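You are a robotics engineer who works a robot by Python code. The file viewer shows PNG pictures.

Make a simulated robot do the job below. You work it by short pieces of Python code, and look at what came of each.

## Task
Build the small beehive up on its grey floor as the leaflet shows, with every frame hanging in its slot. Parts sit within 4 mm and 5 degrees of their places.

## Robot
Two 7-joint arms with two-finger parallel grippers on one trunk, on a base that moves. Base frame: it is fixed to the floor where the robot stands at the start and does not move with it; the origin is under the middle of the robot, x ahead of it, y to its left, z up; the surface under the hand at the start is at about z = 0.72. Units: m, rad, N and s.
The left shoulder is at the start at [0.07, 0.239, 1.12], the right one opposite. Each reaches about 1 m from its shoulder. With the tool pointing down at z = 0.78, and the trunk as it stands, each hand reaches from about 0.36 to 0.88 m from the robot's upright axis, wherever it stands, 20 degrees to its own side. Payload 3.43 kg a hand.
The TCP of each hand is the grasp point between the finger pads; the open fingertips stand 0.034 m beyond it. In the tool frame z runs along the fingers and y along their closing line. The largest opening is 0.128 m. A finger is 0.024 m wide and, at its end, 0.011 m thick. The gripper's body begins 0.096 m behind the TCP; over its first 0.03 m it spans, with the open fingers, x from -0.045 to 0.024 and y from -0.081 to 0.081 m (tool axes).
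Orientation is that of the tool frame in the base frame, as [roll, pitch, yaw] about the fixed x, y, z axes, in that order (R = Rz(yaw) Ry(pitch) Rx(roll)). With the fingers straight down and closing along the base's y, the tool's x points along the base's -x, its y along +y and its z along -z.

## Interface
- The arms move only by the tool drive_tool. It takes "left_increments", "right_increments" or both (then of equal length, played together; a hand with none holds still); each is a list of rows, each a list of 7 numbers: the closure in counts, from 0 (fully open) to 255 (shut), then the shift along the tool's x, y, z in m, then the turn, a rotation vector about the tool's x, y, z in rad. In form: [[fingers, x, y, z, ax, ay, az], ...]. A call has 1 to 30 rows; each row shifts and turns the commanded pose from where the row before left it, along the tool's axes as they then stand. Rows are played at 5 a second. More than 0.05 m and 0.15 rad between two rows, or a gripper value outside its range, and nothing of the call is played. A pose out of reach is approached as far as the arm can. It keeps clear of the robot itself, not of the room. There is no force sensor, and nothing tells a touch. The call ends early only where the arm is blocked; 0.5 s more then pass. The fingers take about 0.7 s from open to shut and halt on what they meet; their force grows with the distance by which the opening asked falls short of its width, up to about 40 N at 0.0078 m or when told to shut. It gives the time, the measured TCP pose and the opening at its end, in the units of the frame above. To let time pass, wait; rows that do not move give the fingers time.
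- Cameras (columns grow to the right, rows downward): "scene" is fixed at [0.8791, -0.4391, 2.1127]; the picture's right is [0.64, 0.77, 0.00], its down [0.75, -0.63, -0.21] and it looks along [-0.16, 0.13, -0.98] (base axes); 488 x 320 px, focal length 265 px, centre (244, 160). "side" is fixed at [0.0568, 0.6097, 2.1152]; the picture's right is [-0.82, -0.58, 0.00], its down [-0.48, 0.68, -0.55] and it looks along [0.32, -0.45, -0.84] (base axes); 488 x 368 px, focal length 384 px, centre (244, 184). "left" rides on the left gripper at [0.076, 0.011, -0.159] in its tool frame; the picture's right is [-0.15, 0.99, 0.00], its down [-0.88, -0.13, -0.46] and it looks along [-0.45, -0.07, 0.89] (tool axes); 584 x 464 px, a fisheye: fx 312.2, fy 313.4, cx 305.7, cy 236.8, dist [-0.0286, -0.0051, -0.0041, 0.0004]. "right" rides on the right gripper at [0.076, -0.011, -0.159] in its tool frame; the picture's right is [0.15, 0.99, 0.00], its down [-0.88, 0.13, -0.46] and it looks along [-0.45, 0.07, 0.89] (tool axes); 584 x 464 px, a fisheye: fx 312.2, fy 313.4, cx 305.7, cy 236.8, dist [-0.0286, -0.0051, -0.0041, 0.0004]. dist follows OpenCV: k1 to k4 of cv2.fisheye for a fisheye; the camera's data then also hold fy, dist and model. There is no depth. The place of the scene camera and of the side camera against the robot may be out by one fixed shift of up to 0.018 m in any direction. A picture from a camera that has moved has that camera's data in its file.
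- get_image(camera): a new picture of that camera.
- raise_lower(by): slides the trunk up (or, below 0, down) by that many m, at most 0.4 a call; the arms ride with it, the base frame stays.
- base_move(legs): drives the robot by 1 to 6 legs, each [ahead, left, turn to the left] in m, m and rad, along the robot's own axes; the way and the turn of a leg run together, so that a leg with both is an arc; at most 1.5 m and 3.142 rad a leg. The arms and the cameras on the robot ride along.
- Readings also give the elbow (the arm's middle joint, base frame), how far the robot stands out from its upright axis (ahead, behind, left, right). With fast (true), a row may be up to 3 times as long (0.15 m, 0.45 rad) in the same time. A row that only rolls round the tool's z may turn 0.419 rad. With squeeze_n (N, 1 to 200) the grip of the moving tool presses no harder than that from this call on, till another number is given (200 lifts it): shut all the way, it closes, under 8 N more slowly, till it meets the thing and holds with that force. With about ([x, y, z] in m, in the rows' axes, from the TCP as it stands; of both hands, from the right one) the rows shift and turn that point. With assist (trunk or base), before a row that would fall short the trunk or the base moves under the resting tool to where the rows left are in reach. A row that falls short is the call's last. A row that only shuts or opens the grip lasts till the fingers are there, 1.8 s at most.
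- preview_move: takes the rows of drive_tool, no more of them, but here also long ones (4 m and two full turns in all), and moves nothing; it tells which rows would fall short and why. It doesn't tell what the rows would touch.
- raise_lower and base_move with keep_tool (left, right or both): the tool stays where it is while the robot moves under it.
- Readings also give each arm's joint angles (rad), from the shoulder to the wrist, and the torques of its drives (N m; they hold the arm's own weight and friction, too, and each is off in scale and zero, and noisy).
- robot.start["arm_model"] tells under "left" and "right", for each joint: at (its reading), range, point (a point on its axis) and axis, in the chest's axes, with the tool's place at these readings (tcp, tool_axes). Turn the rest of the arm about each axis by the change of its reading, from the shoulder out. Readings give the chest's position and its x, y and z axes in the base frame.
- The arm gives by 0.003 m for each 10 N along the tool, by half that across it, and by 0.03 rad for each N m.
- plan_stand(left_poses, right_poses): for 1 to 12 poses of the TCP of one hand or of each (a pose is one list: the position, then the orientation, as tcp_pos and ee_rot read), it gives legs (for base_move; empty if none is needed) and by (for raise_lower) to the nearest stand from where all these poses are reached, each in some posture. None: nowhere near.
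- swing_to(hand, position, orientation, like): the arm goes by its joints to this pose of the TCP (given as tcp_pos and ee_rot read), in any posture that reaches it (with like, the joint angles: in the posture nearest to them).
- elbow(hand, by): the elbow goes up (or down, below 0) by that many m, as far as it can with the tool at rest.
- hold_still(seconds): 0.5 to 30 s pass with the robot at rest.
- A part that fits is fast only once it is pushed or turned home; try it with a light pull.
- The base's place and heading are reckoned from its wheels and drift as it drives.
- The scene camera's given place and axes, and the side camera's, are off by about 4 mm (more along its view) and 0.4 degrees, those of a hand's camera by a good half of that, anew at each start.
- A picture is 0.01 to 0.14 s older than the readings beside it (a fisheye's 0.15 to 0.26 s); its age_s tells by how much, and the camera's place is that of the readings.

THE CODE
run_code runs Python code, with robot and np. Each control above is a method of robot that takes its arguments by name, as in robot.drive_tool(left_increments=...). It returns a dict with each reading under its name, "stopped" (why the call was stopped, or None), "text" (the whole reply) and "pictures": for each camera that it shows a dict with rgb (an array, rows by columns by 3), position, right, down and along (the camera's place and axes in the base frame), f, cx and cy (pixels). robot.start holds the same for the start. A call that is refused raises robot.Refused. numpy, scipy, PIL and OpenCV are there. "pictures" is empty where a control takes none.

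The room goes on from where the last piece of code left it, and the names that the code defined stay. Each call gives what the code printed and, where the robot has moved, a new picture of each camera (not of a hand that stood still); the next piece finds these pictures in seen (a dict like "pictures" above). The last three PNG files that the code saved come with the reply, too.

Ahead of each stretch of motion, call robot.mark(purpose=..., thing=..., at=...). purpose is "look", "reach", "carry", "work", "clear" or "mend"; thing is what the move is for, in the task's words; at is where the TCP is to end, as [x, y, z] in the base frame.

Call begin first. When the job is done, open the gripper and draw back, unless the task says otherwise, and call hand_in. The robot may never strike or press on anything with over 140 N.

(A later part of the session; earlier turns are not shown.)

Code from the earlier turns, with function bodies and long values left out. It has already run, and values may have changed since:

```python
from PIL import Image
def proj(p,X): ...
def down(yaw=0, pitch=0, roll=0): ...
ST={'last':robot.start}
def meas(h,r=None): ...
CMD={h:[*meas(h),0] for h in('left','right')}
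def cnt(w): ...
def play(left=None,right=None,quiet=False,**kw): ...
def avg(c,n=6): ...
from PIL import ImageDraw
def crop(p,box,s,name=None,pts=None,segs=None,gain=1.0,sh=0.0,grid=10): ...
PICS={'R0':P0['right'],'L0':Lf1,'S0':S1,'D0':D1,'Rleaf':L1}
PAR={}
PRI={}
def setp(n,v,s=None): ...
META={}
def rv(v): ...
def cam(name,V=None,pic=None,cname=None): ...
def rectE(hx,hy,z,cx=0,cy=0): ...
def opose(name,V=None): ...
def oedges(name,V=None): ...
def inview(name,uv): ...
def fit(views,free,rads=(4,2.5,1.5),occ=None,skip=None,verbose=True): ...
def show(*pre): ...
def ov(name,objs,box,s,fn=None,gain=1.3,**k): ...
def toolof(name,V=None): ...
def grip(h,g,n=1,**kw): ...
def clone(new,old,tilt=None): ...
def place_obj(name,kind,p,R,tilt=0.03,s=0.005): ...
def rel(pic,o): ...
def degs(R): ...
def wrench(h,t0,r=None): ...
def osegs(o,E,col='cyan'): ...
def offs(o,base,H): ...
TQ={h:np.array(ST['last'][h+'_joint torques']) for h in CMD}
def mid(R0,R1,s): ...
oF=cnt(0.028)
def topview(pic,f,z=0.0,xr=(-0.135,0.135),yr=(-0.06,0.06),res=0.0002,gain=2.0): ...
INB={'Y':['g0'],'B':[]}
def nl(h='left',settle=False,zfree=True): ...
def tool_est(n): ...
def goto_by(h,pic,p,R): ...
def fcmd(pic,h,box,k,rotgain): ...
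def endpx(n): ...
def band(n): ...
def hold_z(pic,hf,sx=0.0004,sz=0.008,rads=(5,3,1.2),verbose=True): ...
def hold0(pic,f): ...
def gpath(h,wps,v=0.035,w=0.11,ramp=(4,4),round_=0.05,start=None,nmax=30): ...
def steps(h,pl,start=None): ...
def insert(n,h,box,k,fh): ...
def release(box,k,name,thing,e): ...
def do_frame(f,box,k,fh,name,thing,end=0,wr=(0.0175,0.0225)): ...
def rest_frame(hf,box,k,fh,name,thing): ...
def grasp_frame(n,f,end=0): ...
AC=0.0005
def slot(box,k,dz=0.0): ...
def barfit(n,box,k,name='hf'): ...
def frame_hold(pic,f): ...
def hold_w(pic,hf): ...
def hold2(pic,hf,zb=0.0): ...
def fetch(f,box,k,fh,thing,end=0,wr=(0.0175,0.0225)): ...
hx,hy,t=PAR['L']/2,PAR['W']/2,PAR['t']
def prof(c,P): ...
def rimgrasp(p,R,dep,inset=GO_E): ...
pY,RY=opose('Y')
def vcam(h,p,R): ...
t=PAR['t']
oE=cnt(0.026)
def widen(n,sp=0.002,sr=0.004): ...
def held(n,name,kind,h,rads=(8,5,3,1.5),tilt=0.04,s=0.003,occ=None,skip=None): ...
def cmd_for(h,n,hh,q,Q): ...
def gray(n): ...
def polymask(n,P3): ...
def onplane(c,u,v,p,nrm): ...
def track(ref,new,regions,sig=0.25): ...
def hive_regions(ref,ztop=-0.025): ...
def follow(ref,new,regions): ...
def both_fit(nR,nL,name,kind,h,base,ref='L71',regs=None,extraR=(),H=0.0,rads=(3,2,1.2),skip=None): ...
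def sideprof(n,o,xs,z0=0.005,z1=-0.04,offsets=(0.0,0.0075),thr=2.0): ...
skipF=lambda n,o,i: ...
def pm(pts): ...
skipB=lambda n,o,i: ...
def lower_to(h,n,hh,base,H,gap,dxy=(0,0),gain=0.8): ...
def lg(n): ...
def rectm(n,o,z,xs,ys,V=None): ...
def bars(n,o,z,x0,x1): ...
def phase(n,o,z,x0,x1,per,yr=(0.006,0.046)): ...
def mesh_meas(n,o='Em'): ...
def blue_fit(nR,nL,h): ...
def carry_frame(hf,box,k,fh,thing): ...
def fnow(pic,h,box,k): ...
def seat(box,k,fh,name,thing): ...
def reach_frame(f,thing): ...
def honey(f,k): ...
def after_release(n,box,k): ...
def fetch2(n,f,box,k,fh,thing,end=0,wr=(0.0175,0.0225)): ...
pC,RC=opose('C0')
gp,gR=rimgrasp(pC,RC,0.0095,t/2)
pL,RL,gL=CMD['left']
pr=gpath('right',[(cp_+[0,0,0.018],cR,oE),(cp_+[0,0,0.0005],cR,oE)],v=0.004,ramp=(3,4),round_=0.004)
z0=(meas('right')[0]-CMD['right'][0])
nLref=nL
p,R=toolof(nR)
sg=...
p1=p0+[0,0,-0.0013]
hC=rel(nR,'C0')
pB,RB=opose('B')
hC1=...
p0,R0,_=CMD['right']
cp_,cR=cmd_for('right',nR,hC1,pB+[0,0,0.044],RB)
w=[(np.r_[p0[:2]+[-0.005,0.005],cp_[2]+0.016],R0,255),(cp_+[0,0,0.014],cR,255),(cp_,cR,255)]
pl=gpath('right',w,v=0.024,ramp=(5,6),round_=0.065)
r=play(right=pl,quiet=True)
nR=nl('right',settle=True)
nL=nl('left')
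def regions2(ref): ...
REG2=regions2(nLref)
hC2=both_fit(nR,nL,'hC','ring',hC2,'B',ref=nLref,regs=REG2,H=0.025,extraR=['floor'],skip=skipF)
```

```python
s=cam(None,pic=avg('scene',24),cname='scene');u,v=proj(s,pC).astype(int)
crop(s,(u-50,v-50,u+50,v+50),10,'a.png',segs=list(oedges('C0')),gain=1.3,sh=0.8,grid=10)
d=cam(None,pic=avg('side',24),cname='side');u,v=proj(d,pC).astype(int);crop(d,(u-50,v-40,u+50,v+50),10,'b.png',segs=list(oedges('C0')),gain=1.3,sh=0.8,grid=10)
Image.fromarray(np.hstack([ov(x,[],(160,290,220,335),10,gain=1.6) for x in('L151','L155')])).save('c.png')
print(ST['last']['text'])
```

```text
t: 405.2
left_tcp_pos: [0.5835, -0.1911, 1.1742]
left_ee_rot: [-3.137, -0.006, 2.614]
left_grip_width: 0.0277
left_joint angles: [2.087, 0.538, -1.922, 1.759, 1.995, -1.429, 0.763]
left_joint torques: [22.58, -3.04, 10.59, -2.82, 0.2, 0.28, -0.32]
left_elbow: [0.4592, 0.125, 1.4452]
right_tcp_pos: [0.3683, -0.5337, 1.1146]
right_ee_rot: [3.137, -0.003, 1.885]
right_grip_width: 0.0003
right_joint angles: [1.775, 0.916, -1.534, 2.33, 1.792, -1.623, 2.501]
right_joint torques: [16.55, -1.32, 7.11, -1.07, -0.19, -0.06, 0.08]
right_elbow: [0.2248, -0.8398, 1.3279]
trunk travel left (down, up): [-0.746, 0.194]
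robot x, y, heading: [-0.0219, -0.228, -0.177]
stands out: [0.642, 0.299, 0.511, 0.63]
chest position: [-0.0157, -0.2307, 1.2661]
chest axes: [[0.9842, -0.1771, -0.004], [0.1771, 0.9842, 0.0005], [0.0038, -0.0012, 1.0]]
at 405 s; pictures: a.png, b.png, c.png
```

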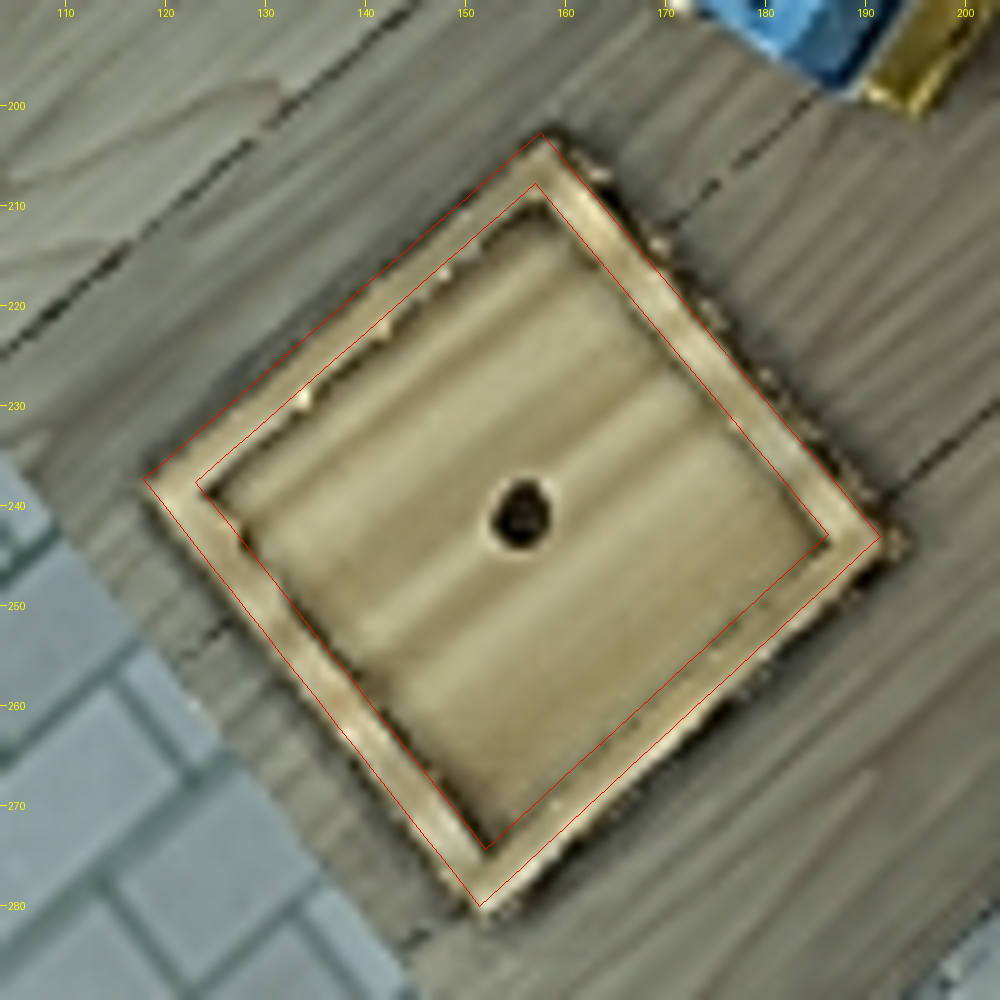

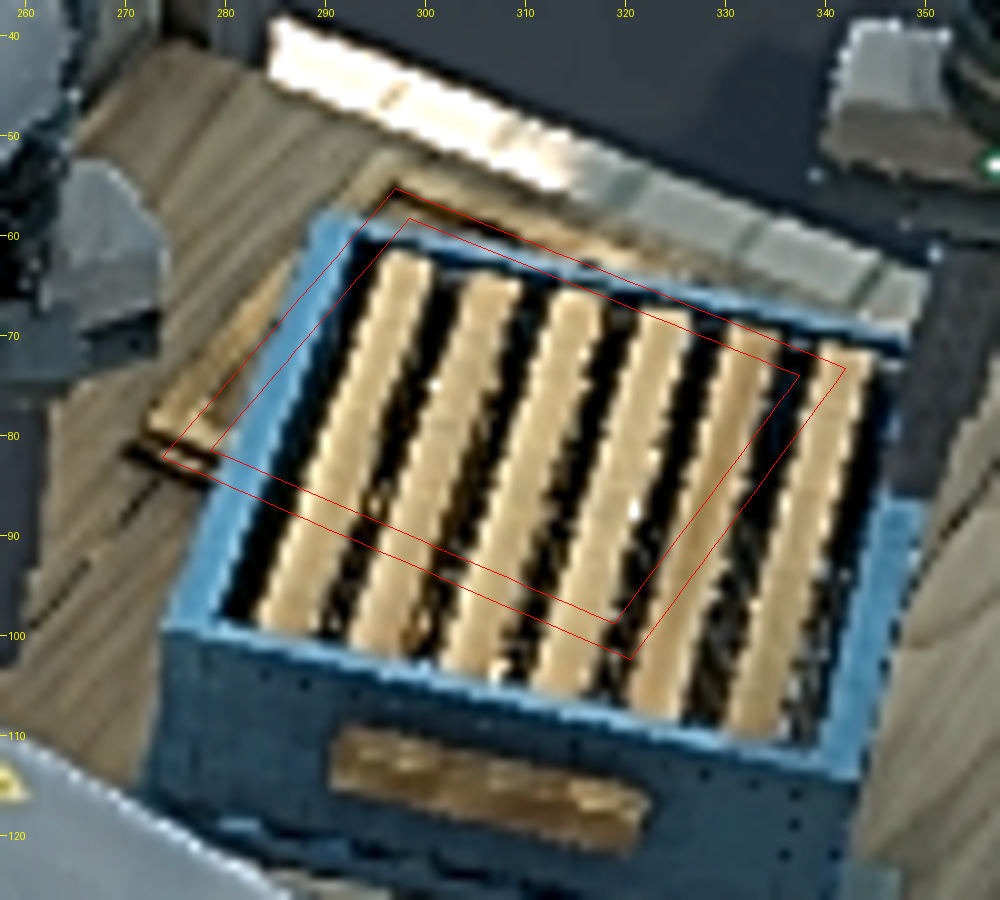

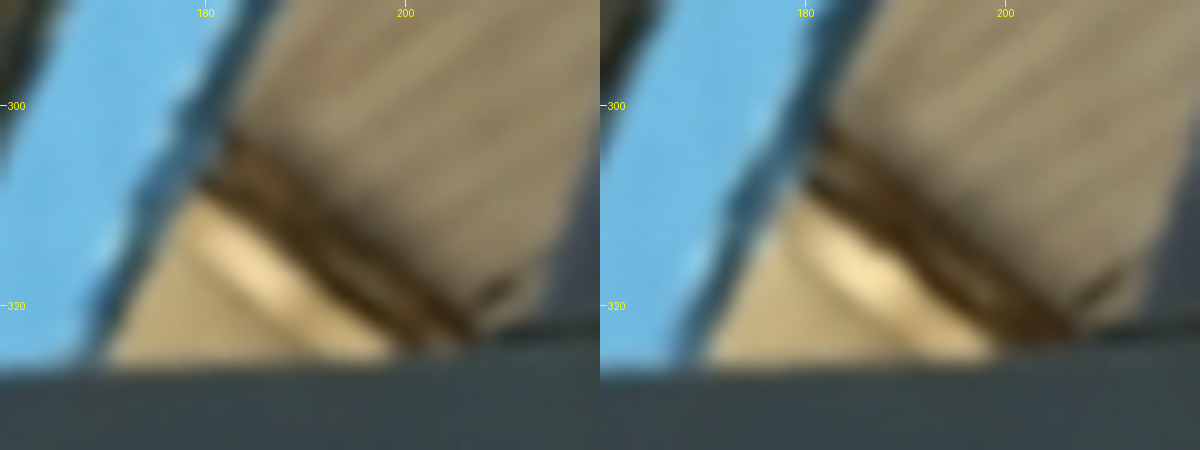

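```python
gpC,gRC=rimgrasp(pC+[0.002,0,0],RC,0.0105,t/2)
pR,RR,_=CMD['right']
pr=gpath('right',[([0.49,-0.77,pR[2]],mid(RR,gRC,0.7),oE),(gpC+[0,0,0.12],gRC,oE),(gpC+[0,0,0.028],gRC,oE)],v=0.045,ramp=(3,4),round_=0.07)
robot.mark(purpose='mend',thing='crown board',at=gpC.tolist())
r=play(right=pr,quiet=True);nR=nl('right',settle=True)
clone('C1','C0');PRI['C1.z']=(PAR['C0.z'],0.002)
tabR=pm([[60,60],[280,10],[265,170],[215,280],[70,260]])
widen(nR,0.003,0.003);track('R149',nR,[(tabR,np.array([0,0,0.72]),np.array([0,0,1.]))])
fit({nR:['C1']},['C1.'],rads=(10,6,3,1.5));show('C1.');offs('C1','C0',0)
ov(nR,['C1'],(200,0,584,340),3,'a.png',gain=1.3)
```

```text
track 41 rms px 0.33 [-1.9  1.7  1.4 -0.6 -6.5  0.2]
{'R156/C1': (434, 0.1)}
C1.x=683.6(0.1) C1.y=-850.7(0.1) C1.z=746.7(0.2) C1.c=2.70(0.05)
C1 top [1.7 0.5 2.3] bottom [1.7 0.5 2.3] rot [0.  0.  0.1]
at 410 s; pictures: scene, right, side, a.png
```

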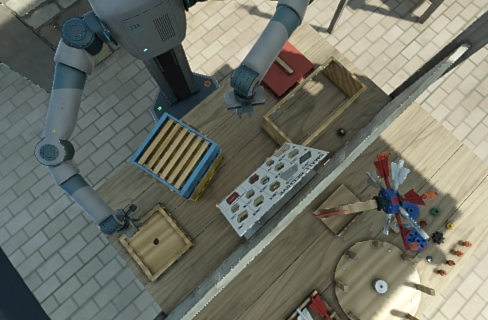

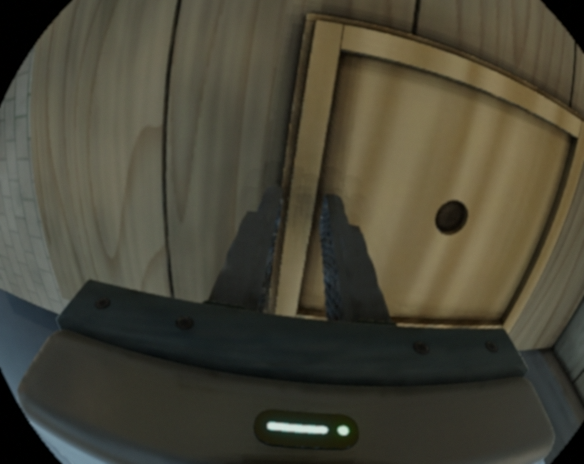

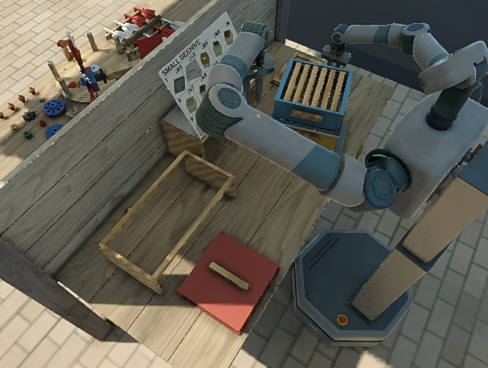

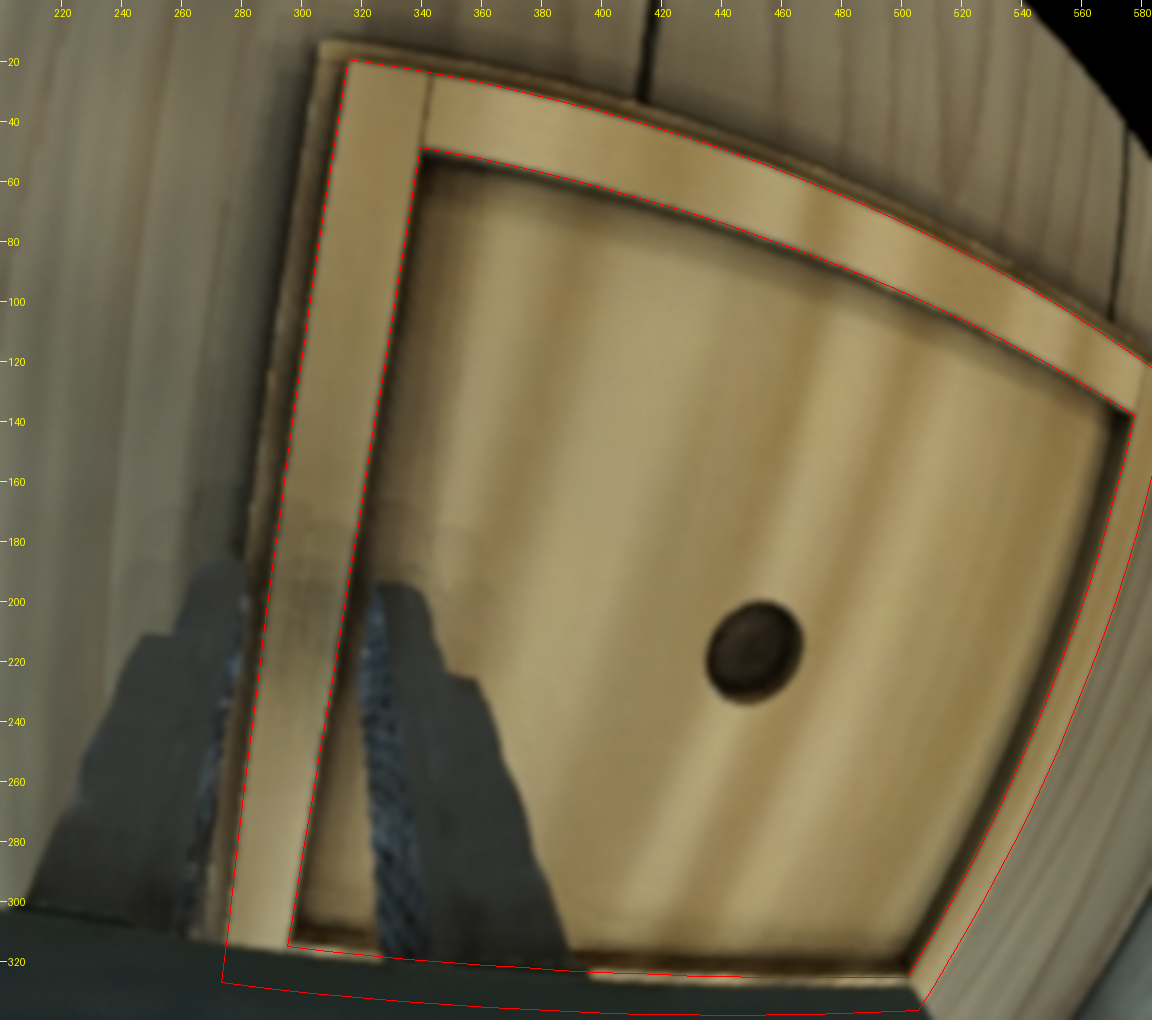

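```python
for i in range(6): setp(f'pic.{nR}.{i}',0,0.0007 if i<3 else 0.0015)
PRI['C1.z']=(PAR['C0.z'],0.003);fit({nR:['C1']},['C1.'],rads=(5,3,1.5));show('C1.')
pC,RC=opose('C1');gp,gR=rimgrasp(pC,RC,0.0098,t/2)
cp_,cR=goto_by('right',nR,gp,gR);cR=mid(CMD['right'][1],cR,0.8);print((cp_-CMD['right'][0])*1e3)
TQ['right']=np.array(ST['last']['right_joint torques'])
r=play(right=[(cp_+[0,0,u],cR,oE) for u in(0.02,0.011,0.004,0.0)],quiet=True);print('F',wrench('right',TQ['right']))
r=grip('right',255,quiet=True);print('width',r['right_grip_width'],'F',wrench('right',TQ['right']))
nR=nl('right',settle=True);widen(nR)
fit({nR:['C1']},['pic.'],rads=(4,2,1.2));hC=rel(nR,'C1');print(hC[0],degs(toolof(nR)[1]@gR.T))
if 0.016<r['right_grip_width']<0.019 and hC[0][2]<0.0255:
    robot.mark(purpose='carry',thing='crown board',at=rimgrasp(pB+[0,0,0.018],RB,0.0095,t/2)[0].tolist())
    TQ['right']=np.array(ST['last']['right_joint torques']);p0,R0,_=CMD['right']
    pl=gpath('right',[(np.r_[p0[:2],1.047+0.044+0.024+0.008],R0,255)],v=0.0155,ramp=(7,6));print(steps('right',pl))
    r=play(right=pl,quiet=True)
    print('width',r['right_grip_width'],wrench('right',TQ['right']))
    nR=nl('right')
    if r['right_grip_width']>0.01:
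        hC1=held(nR,'hC','ring',hC);ov(nR,['hC'],(200,0,584,340),3,'a.png',gain=1.3)
```

```text
{'R156/C1': (436, 0.1)}
C1.x=684.2(0.1) C1.y=-852.1(0.1) C1.z=743.6(0.2) C1.c=2.66(0.05)
[  0.4137  -1.095  -28.4449]
F [ 1.83  0.21 -1.05  0.07  0.46  0.02]
width 0.0173 F [-3.08  1.95  0.67 -0.42 -0.61  0.01]
{'R157/C1': (283, 0.11)}
[-0.0004  0.125   0.0243] [ 0.1   0.17 -0.18]
(30, np.float64(0.0151), np.float64(0.0))
width 0.0173 [-23.47   0.05  -7.83   0.05  -5.43  -0.04]
{'R158/hC': (292, 0.1)}
R158 in hand [ -0.7 125.   25.4] turned [-0.05  0.69 -0.1 ] world [ 0.6843 -0.853   1.0978] [ 0.12  0.62 -0.  ] 2.64
at 419 s; pictures: scene, right, side, a.png
```

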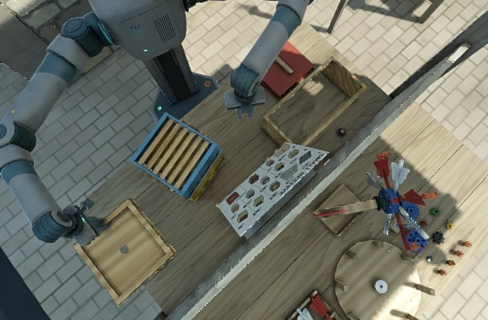

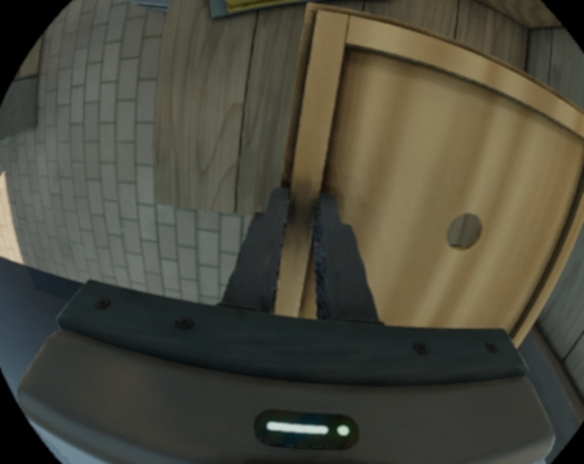

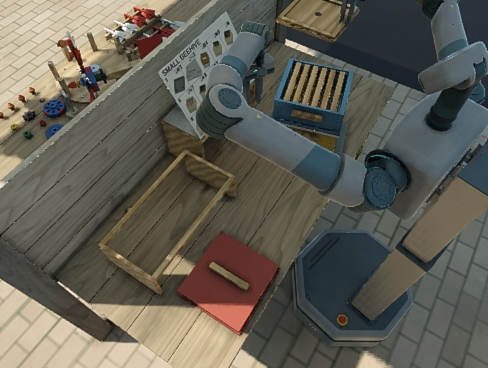

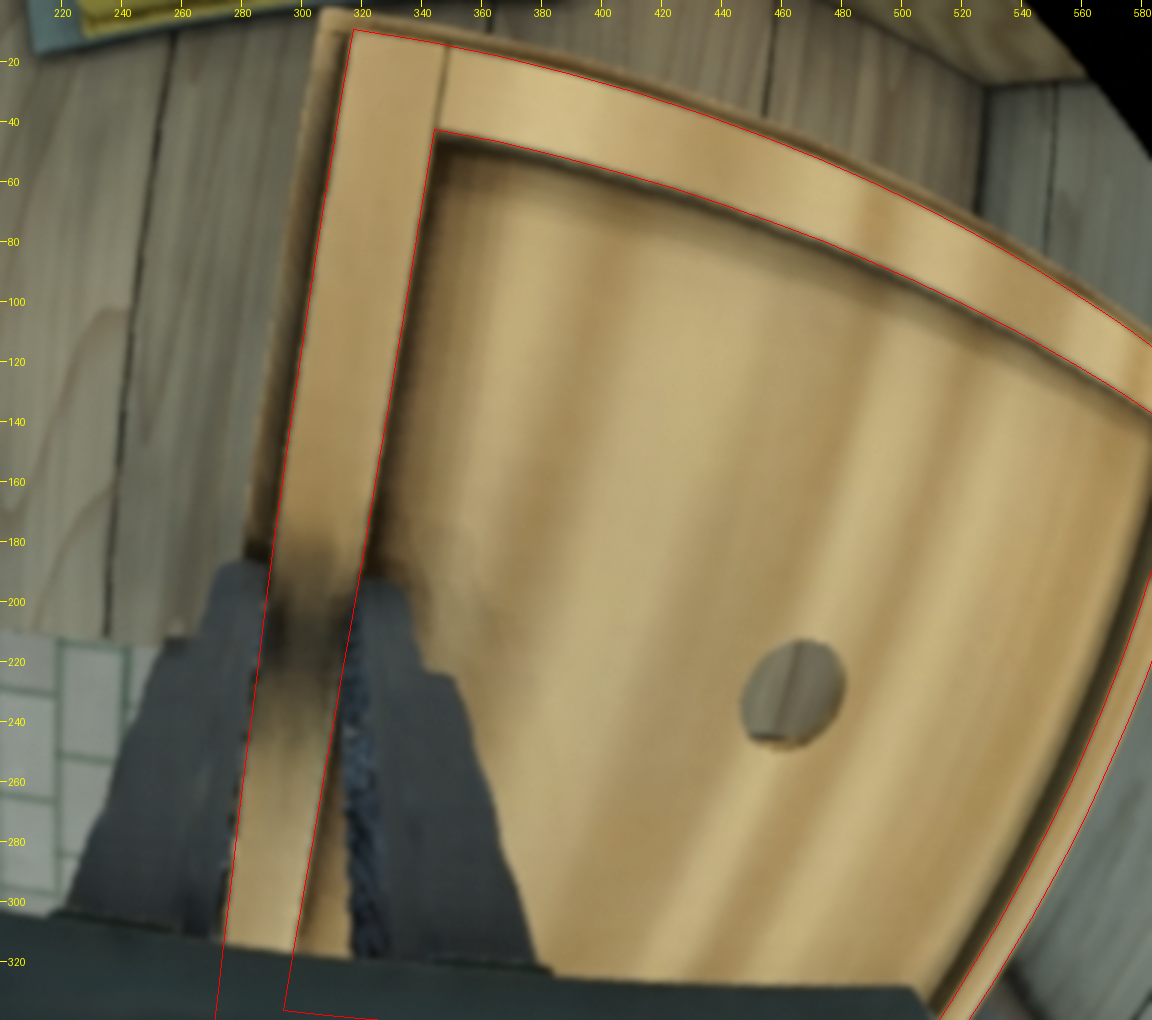

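```python
p0,R0,_=CMD['right']
cp_,cR=cmd_for('right',nR,hC1,pB+[0,0,0.043],RB)
pl=gpath('right',[(cp_+[0,0,0.010],cR,255),(cp_,cR,255)],v=0.0165,ramp=(7,6),round_=0.03);print(steps('right',pl),p0,cp_)
r=play(right=pl,quiet=True);print('width',r['right_grip_width'],r['stopped'])
nR=nl('right',settle=True);nL=nl('left')
if r['right_grip_width']>0.01:
    hC2=held(nR,'hC','ring',hC1)
    hC2=both_fit(nR,nL,'hC','ring',hC2,'B',ref=nLref,regs=REG2,H=0.025,extraR=['floor'],skip=skipF)
    sideprof(nL,'hC',np.linspace(0.0,0.11,50))
    ov(nR,['hC','floor'],(200,0,584,340),2.8,'a.png',gain=1.3);ov(nL,['hC'],(0,100,260,360),4,'b.png',gain=1.3)
```

```text
(30, np.float64(0.0165), np.float64(0.012)) [ 0.5597 -0.858   1.123 ] [ 0.3687 -0.533   1.1142]
width 0.0173 None
{'R159/hC': (292, 0.1)}
R159 in hand [ -0.9 125.1  25.7] turned [0.09 0.1  0.01] world [ 0.4875 -0.4941  1.0915] [ 0.11  0.17 -0.  ] 17.82
track 87 rms px 0.47 [-1.2 -1.1  1.4  4.4  0.7 -1.5]
{'R159/hC': (291, 0.11), 'R159/floor': (52, 0.07), 'L160/hC': (292, 0.16)}
pic.R159.0=-1.2(0.3) pic.R159.1=-1.4(0.7) pic.R159.2=0.1(0.8) pic.R159.3=0.07(0.10) pic.R159.4=-0.19(0.05) pic.R159.5=-0.07(0.12)
hC.x=486.9(0.2) hC.y=-495.5(0.5) hC.z=1092.0(0.5) hC.a=0.25(0.09) hC.b=-0.07(0.15) hC.c=17.75(0.11)
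hC top [-0.9  0.3 45. ] bottom [-0.9  0.4 20. ] rot [ 0.25 -0.07 -0.03]
L160 0.0 [(np.float64(0.0), 30), (np.float64(-6.0), 9), (np.float64(-12.0), 11), (np.float64(-20.5), 2), (np.float64(-32.0), 20)]
L160 0.0075 [(np.float64(3.0), 9), (np.float64(-2.5), 12), (np.float64(-11.0), 2), (np.float64(-22.0), 21), (np.float64(-32.5), 9)]
at 426 s; pictures: scene, right, side, a.png, b.png
```

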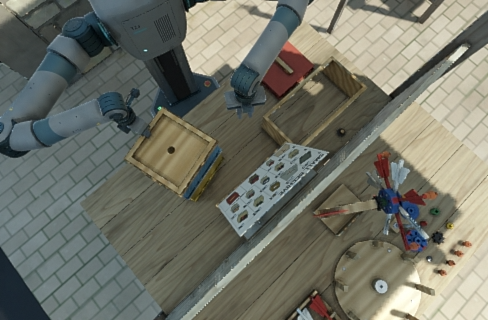

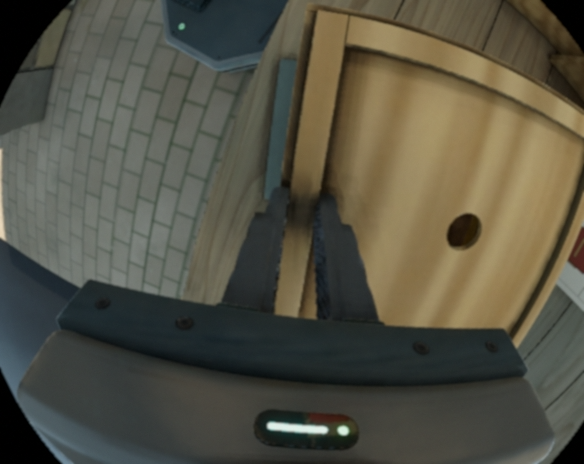

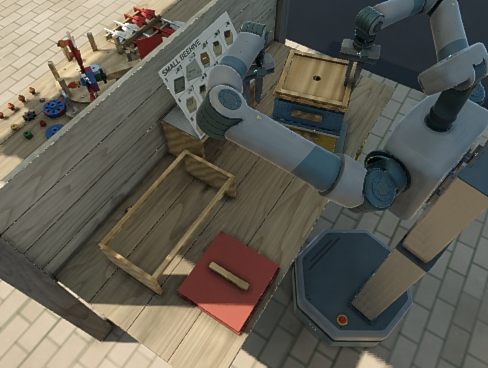

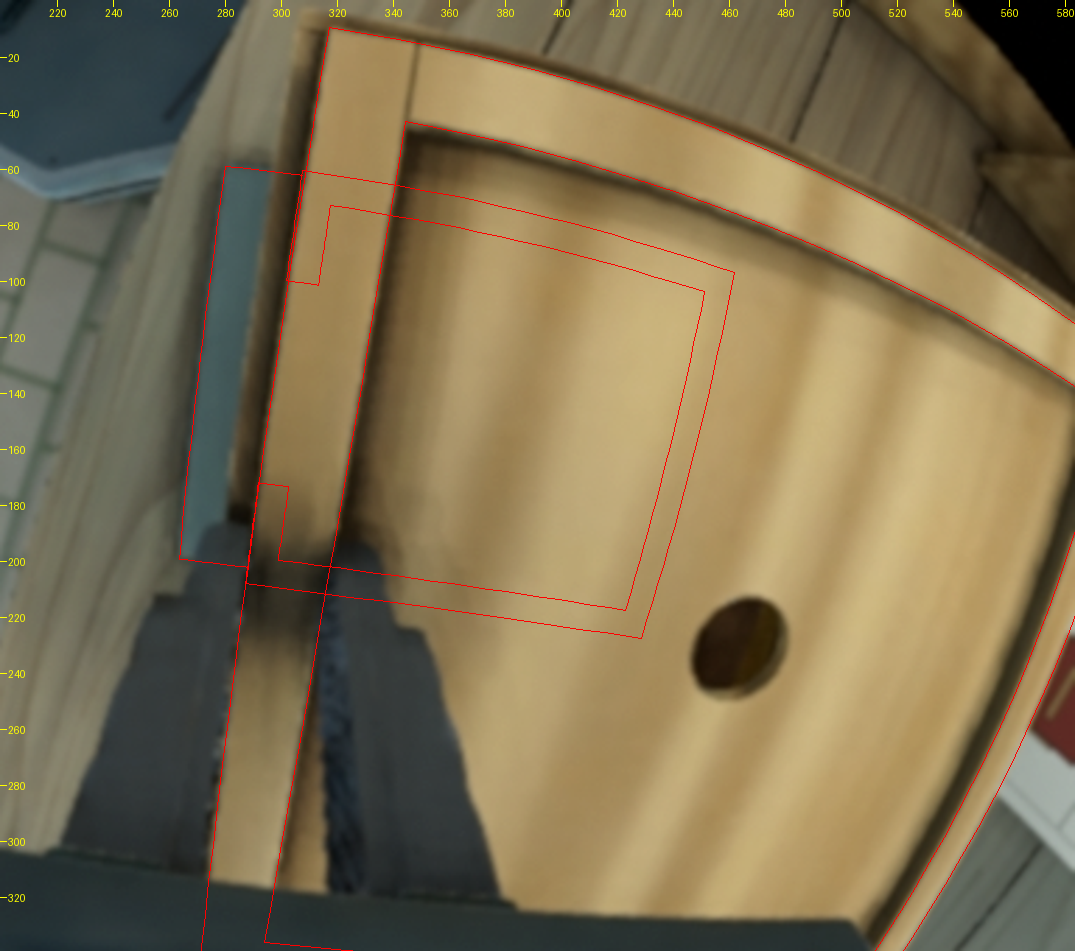

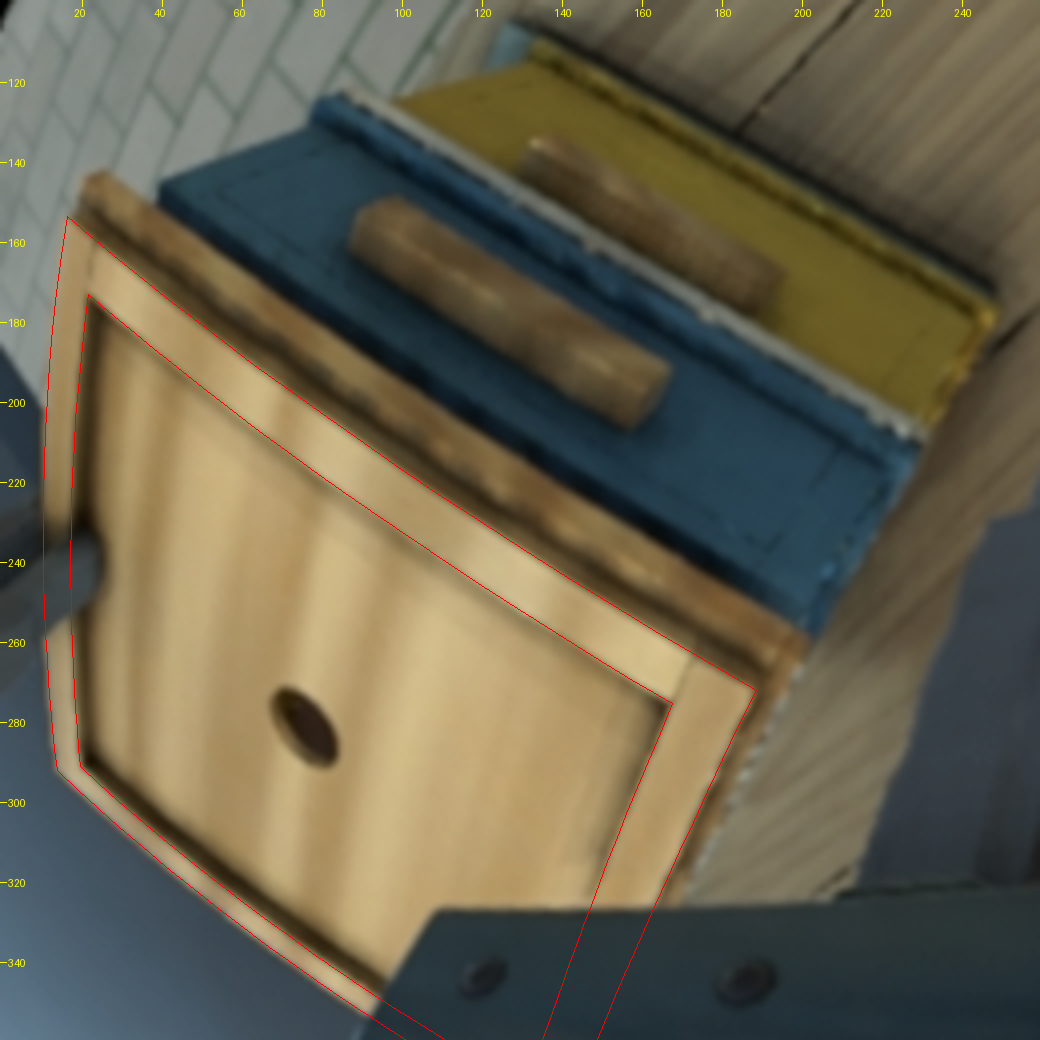

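```python
cp_,cR=lower_to('right',nR,hC2,'B',0.022,0.0045,gain=0.7)
print((cp_-CMD['right'][0])*1e3,degs(cR@CMD['right'][1].T))
r=play(right=gpath('right',[(cp_,cR,255)],v=0.006,ramp=(2,2)),quiet=True)
nR=nl('right',settle=True);nL=nl('left')
hC3=both_fit(nR,nL,'hC','ring',hC2,'B',ref=nLref,regs=REG2,H=0.022,extraR=['floor'],skip=skipF)
```

```text
[  0.9504  -0.0246 -18.4261] [-0.18 -0.    0.02]
track 86 rms px 0.56 [-2.2 -2.7  1.3  6.9 -0.9 -1.4]
{'R161/hC': (291, 0.12), 'R161/floor': (55, 0.09), 'L162/hC': (299, 0.15)}
pic.R161.0=-1.6(0.3) pic.R161.1=-0.9(0.7) pic.R161.2=-3.0(0.8) pic.R161.3=0.14(0.10) pic.R161.4=-0.28(0.06) pic.R161.5=-0.03(0.12)
hC.x=486.3(0.2) hC.y=-496.1(0.5) hC.z=1072.4(0.5) hC.a=0.19(0.09) hC.b=-0.23(0.15) hC.c=17.84(0.11)
hC top [-1.7 -0.1 25.4] bottom [-1.7 -0.   3.4] rot [ 0.19 -0.23  0.06]
at 428 s; pictures: scene, right, side
```

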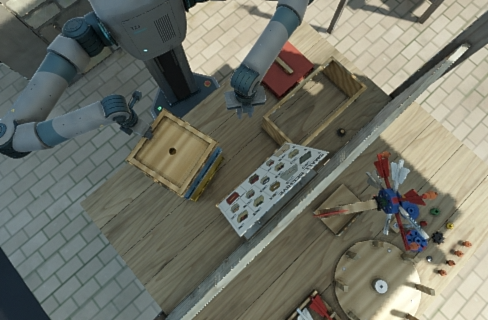

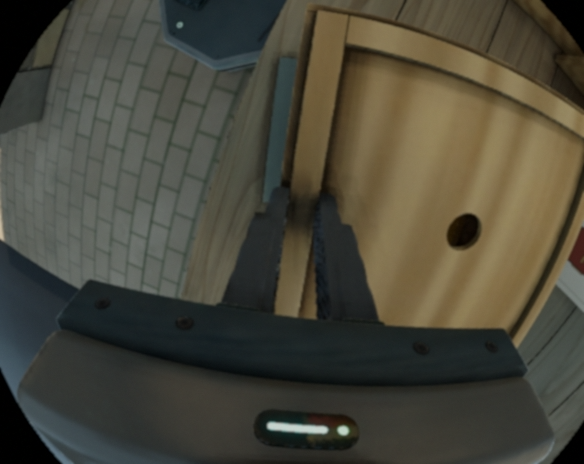

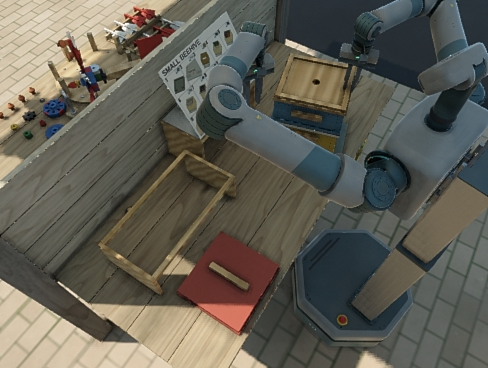

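```python
def follow(ref,new,regions):
    """start from the reference picture's camera pose: the hand has not been moved"""
    for k in('position','right','down','along'): PICS[new][k]=PICS[ref][k]
    for i in range(6): setp(f'pic.{new}.{i}',PAR[f'pic.{ref}.{i}'],0.0008 if i<3 else 0.0012)
    track(ref,new,regions)
wall=polymask(nLref,[pY+RY@v for v in([-hx,hy,0.03],[hx,hy,0.03],[hx,hy,-0.17],[-hx,hy,-0.17])])
REG2=[(wall,pY+RY@[0,hy+0.003,0],RY[:,1]),REG2[1],(pm([[355,70],[420,20],[560,30],[570,130],[450,200]]),np.array([0,0,0.8]),np.array([0,0,1.]))]
print([round(PAR[f'pic.{nLref}.{i}']*1e3,1) for i in range(6)])
for a,b in(('R159','L160'),('R161','L162')):
    for i in range(6): PAR[f'pic.{a}.{i}']=0
    hC3=both_fit(a,b,'hC','ring',hC2,'B',ref=nLref,regs=REG2,H=0.022,extraR=['floor'],skip=skipF)
    print('meas',META[a]['meas'][0],'cmd',META[a]['cmd'][0])
ov('L162',['hC'],(0,100,260,360),4,'b.png',gain=1.3)
```

```text
[-0.7, -0.8, 0.0, 2.9, 2.3, 1.4]
track 134 rms px 0.27 [-1.  -0.  -0.1  2.5  1.4  0.5]
{'R159/hC': (291, 0.11), 'R159/floor': (52, 0.07), 'L160/hC': (292, 0.16)}
pic.R159.0=-1.4(0.3) pic.R159.1=-1.1(0.7) pic.R159.2=-0.2(0.8) pic.R159.3=0.04(0.09) pic.R159.4=-0.20(0.05) pic.R159.5=-0.03(0.12)
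hC.x=486.8(0.2) hC.y=-495.2(0.5) hC.z=1091.8(0.5) hC.a=0.17(0.09) hC.b=-0.08(0.14) hC.c=17.80(0.11)
hC top [-0.9  0.7 44.8] bottom [-0.9  0.7 22.8] rot [ 0.17 -0.08  0.02]
meas [ 0.3694 -0.5344  1.1163] cmd [ 0.3687 -0.533   1.1142]
track 136 rms px 0.3 [-1.1 -0.4 -0.2  3.   1.3  0.7]
{'R161/hC': (292, 0.12), 'R161/floor': (55, 0.08), 'L162/hC': (301, 0.16)}
pic.R161.0=-0.8(0.3) pic.R161.1=0.2(0.7) pic.R161.2=-2.4(0.8) pic.R161.3=0.03(0.10) pic.R161.4=-0.20(0.06) pic.R161.5=0.02(0.12)
hC.x=486.8(0.2) hC.y=-495.3(0.5) hC.z=1072.9(0.5) hC.a=0.02(0.09) hC.b=-0.09(0.15) hC.c=17.89(0.11)
hC top [-1.   0.5 25.9] bottom [-1.   0.5  3.9] rot [ 0.02 -0.09  0.11]
meas [ 0.3679 -0.5325  1.0983] cmd [ 0.3696 -0.533   1.0957]
at 428 s; pictures: b.png
```

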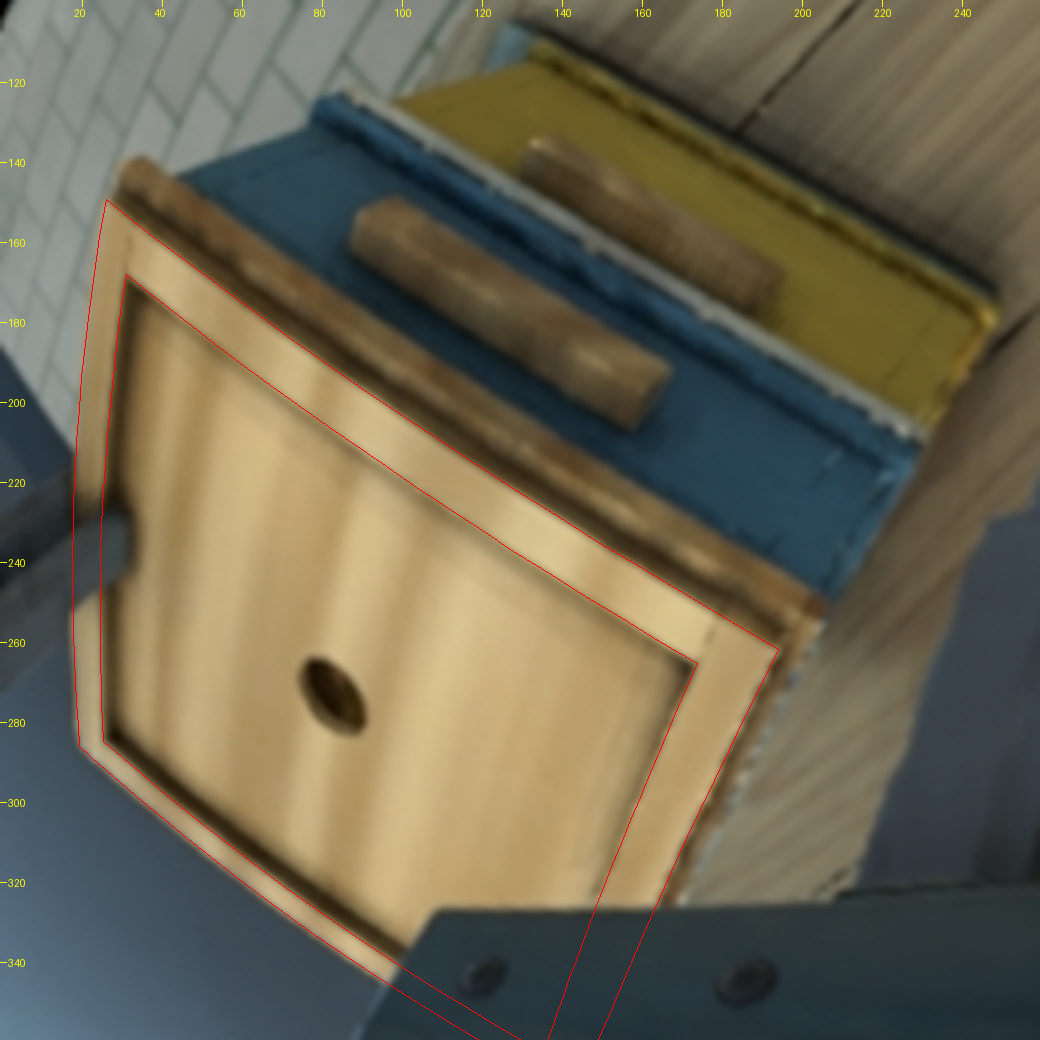

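```python
nR='R161'
a=lower_to('right',nR,hC3,'B',0.022,0.003,gain=0.5);b=lower_to('right',nR,hC3,'B',0.022,-0.0045,gain=0.5)
print((a[0]-CMD['right'][0])*1e3,degs(a[1]@CMD['right'][1].T))
TQ['right']=np.array(ST['last']['right_joint torques'])
r=play(right=[(a[0],a[1],255),(a[0]-[0,0,0.0015],a[1],255),(0.5*(a[0]+b[0])-[0,0,0.001],b[1],255),(b[0],b[1],255)],quiet=True)
nR=nl('right',settle=True);nL=nl('left');print(wrench('right',TQ['right']))
hC4=both_fit(nR,nL,'hC','ring',hC3,'B',ref=nLref,regs=REG2,H=0.022,extraR=['floor'],skip=skipF);print((hC4[0]-hC3[0])*1e3,degs(hC3[1].T@hC4[1]))
```

```text
[ 1.0696 -0.0744 -0.7841] [-0.02  0.04 -0.05]
[ 1.3  -0.5   0.52  0.15  0.36  0.05]
track 136 rms px 0.28 [-0.6 -0.1 -0.   2.7  2.2  0.4]
{'R163/hC': (293, 0.12), 'R163/floor': (59, 0.1), 'L164/hC': (302, 0.17)}
pic.R163.0=-1.1(0.3) pic.R163.1=-0.5(0.7) pic.R163.2=-1.8(0.8) pic.R163.3=-0.15(0.10) pic.R163.4=-0.14(0.06) pic.R163.5=0.04(0.12)
hC.x=489.4(0.2) hC.y=-495.4(0.5) hC.z=1064.6(0.5) hC.a=-0.04(0.09) hC.b=-0.01(0.15) hC.c=17.90(0.11)
hC top [ 1.5 -0.3 17.6] bottom [ 1.5 -0.3 -4.4] rot [-0.04 -0.01  0.12]
[-0.036  -0.0294 -0.1092] [-0.    0.06  0.  ]
at 430 s; pictures: scene, right, side
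```

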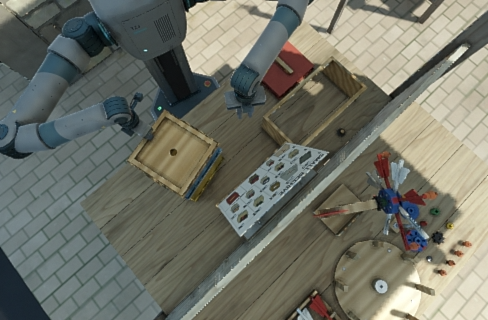

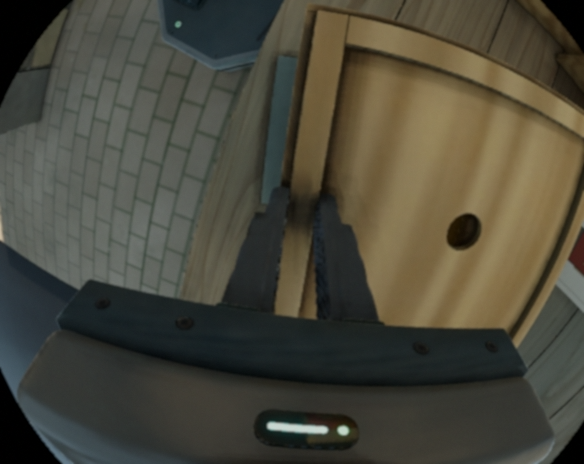

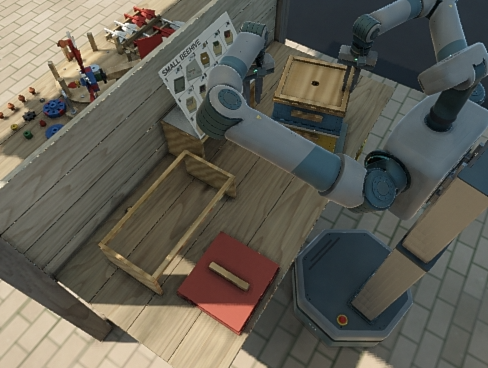

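```python
p0,R0,_=CMD['right'];sh=RB@[-0.0011,0.0002,0]
r=play(right=[(p0+sh-[0,0,0.001],R0,255),(p0+sh-[0,0,0.0035],R0,255)],quiet=True)
nR=nl('right',settle=True);nL=nl('left');print(wrench('right',TQ['right']))
hC5=both_fit(nR,nL,'hC','ring',hC4,'B',ref=nLref,regs=REG2,H=0.022,extraR=['floor'],skip=skipF);print((hC5[0]-hC4[0])*1e3,degs(hC4[1].T@hC5[1]))
```

```text
[ 1.5  -0.3   5.6   0.13  0.4   0.08]
track 132 rms px 0.33 [-1.1 -0.6 -0.2  3.1  1.3  1. ]
{'R165/hC': (294, 0.12), 'R165/floor': (58, 0.09), 'L166/hC': (302, 0.12)}
pic.R165.0=-0.5(0.3) pic.R165.1=0.1(0.7) pic.R165.2=-0.6(0.7) pic.R165.3=0.09(0.10) pic.R165.4=-0.14(0.06) pic.R165.5=0.03(0.11)
hC.x=487.6(0.2) hC.y=-495.9(0.5) hC.z=1062.6(0.5) hC.a=0.02(0.09) hC.b=-0.10(0.15) hC.c=17.86(0.11)
hC top [-0.5 -0.3 15.6] bottom [-0.4 -0.3 -6.4] rot [ 0.02 -0.1   0.08]
[-0.0189 -0.0084  0.0205] [-0.06  0.1   0.  ]
at 431 s; pictures: scene, side
```

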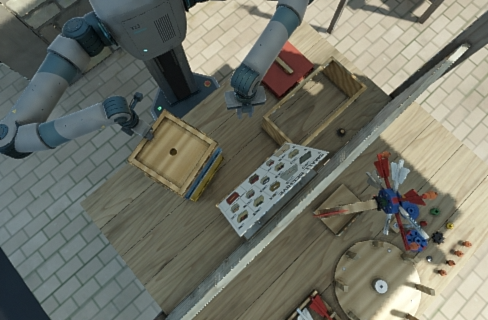

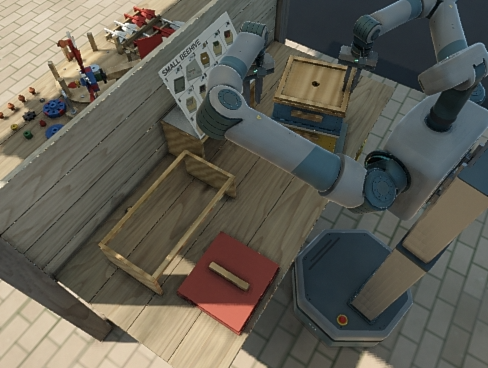

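```python
p0,R0,_=CMD['right']
robot.mark(purpose='clear',thing='crown board',at=(p0+[0,0,0.05]).tolist())
play(right=[(p0+[0,0,0.0015],R0,cnt(0.026))]*3+[(p0+[0,0,u],R0,cnt(0.026)) for u in(0.008,0.025,0.042,0.05)],quiet=True)
nR=nl('right');nL=nl('left')
place_obj('C','ring',*opose('hC'),0.02,0.005);hh=rel(nR,'C')
both_fit(nR,nL,'C','ring',hh,'B',ref=nLref,regs=REG2,H=0.022,extraR=['floor'],skip=skipF,rads=(6,4,2,1.2));nRC=nR
P0=np.array([0.86,0.25,0.74]);L_=[]
for n in PICS:
    if n in META and META[n]['cam']=='left':
        c=cam(n);v=P0-c['position']
        if v@c['along']>0.05:
            uv=proj(c,P0[None])
            if inview(n,uv+[0,-4])[0]: L_.append((round(float(np.linalg.norm(v)),3),n,uv[0].round().tolist()))
print(sorted(L_)[:30])
ims=[]
for dd,n,uv in sorted(L_)[:18]:
    u,v=map(int,uv);im=ov(n,[],(u-22,v-22,u+22,v+22),5.5,gain=2.2);ImageDraw.Draw(im).text((100,225),n,fill='white');ims.append(np.array(im.resize((242,242))))
while len(ims)<18: ims.append(ims[0]*0)
Image.fromarray(np.vstack([np.hstack(ims[i:i+6]) for i in(0,6,12)])).save('a.png')
s=cam(None,pic=avg('scene',32),cname='scene');u,v=proj(s,P0).astype(int);crop(s,(u-25,v-25,u+25,v+25),16,'b.png',gain=2,sh=0.8,grid=10)
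```

```text
track 138 rms px 0.28 [-1.4 -0.   0.1  2.6  1.2  0.5]
{'R167/C': (502, 0.15), 'R167/floor': (53, 0.08), 'L168/C': (318, 0.13)}
pic.R167.0=-1.4(0.4) pic.R167.1=1.2(0.7) pic.R167.2=-0.8(0.5) pic.R167.3=-0.12(0.08) pic.R167.4=-0.21(0.06) pic.R167.5=0.03(0.11)
C.x=487.3(0.2) C.y=-495.0(0.4) C.z=1063.5(0.4) C.a=0.08(0.08) C.b=-0.17(0.11) C.c=17.87(0.10)
C top [-0.4  0.6 16.5] bottom [-0.4  0.7 -5.5] rot [ 0.08 -0.17  0.09]
[(0.408, 'L124', [315.0, 314.0]), (0.411, 'L16', [295.0, 316.0]), (0.412, 'L28', [376.0, 304.0]), (0.416, 'L116', [403.0, 300.0]), (0.418, 'L11', [289.0, 311.0]), (0.424, 'L17', [286.0, 309.0]), (0.428, 'L14', [297.0, 297.0]), (0.428, 'L37', [432.0, 292.0]), (0.439, 'L123', [316.0, 294.0]), (0.439, 'L15', [287.0, 297.0]), (0.44, 'L63', [342.0, 292.0]), (0.443, 'L27', [368.0, 284.0]), (0.449, 'L115', [397.0, 285.0]), (0.451, 'L10', [288.0, 295.0]), (0.452, 'L13', [297.0, 290.0]), (0.454, 'L131', [262.0, 299.0]), (0.458, 'L36', [419.0, 279.0]), (0.459, 'L44', [479.0, 284.0]), (0.463, 'L140', [237.0, 303.0]), (0.471, 'L107', [445.0, 275.0]), (0.474, 'L52', [210.0, 306.0]), (0.481, 'L43', [469.0, 270.0]), (0.501, 'L98', [488.0, 267.0]), (0.515, 'L125', [312.0, 260.0]), (0.521, 'L117', [382.0, 250.0]), (0.524, 'L133', [267.0, 266.0]), (0.533, 'L142', [246.0, 269.0]), (0.538, 'L109', [426.0, 245.0]), (0.564, 'L65', [335.0, 240.0]), (0.565, 'L18', [292.0, 246.0])]
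at 433 s; pictures: scene, right, side, a.png, b.png
```

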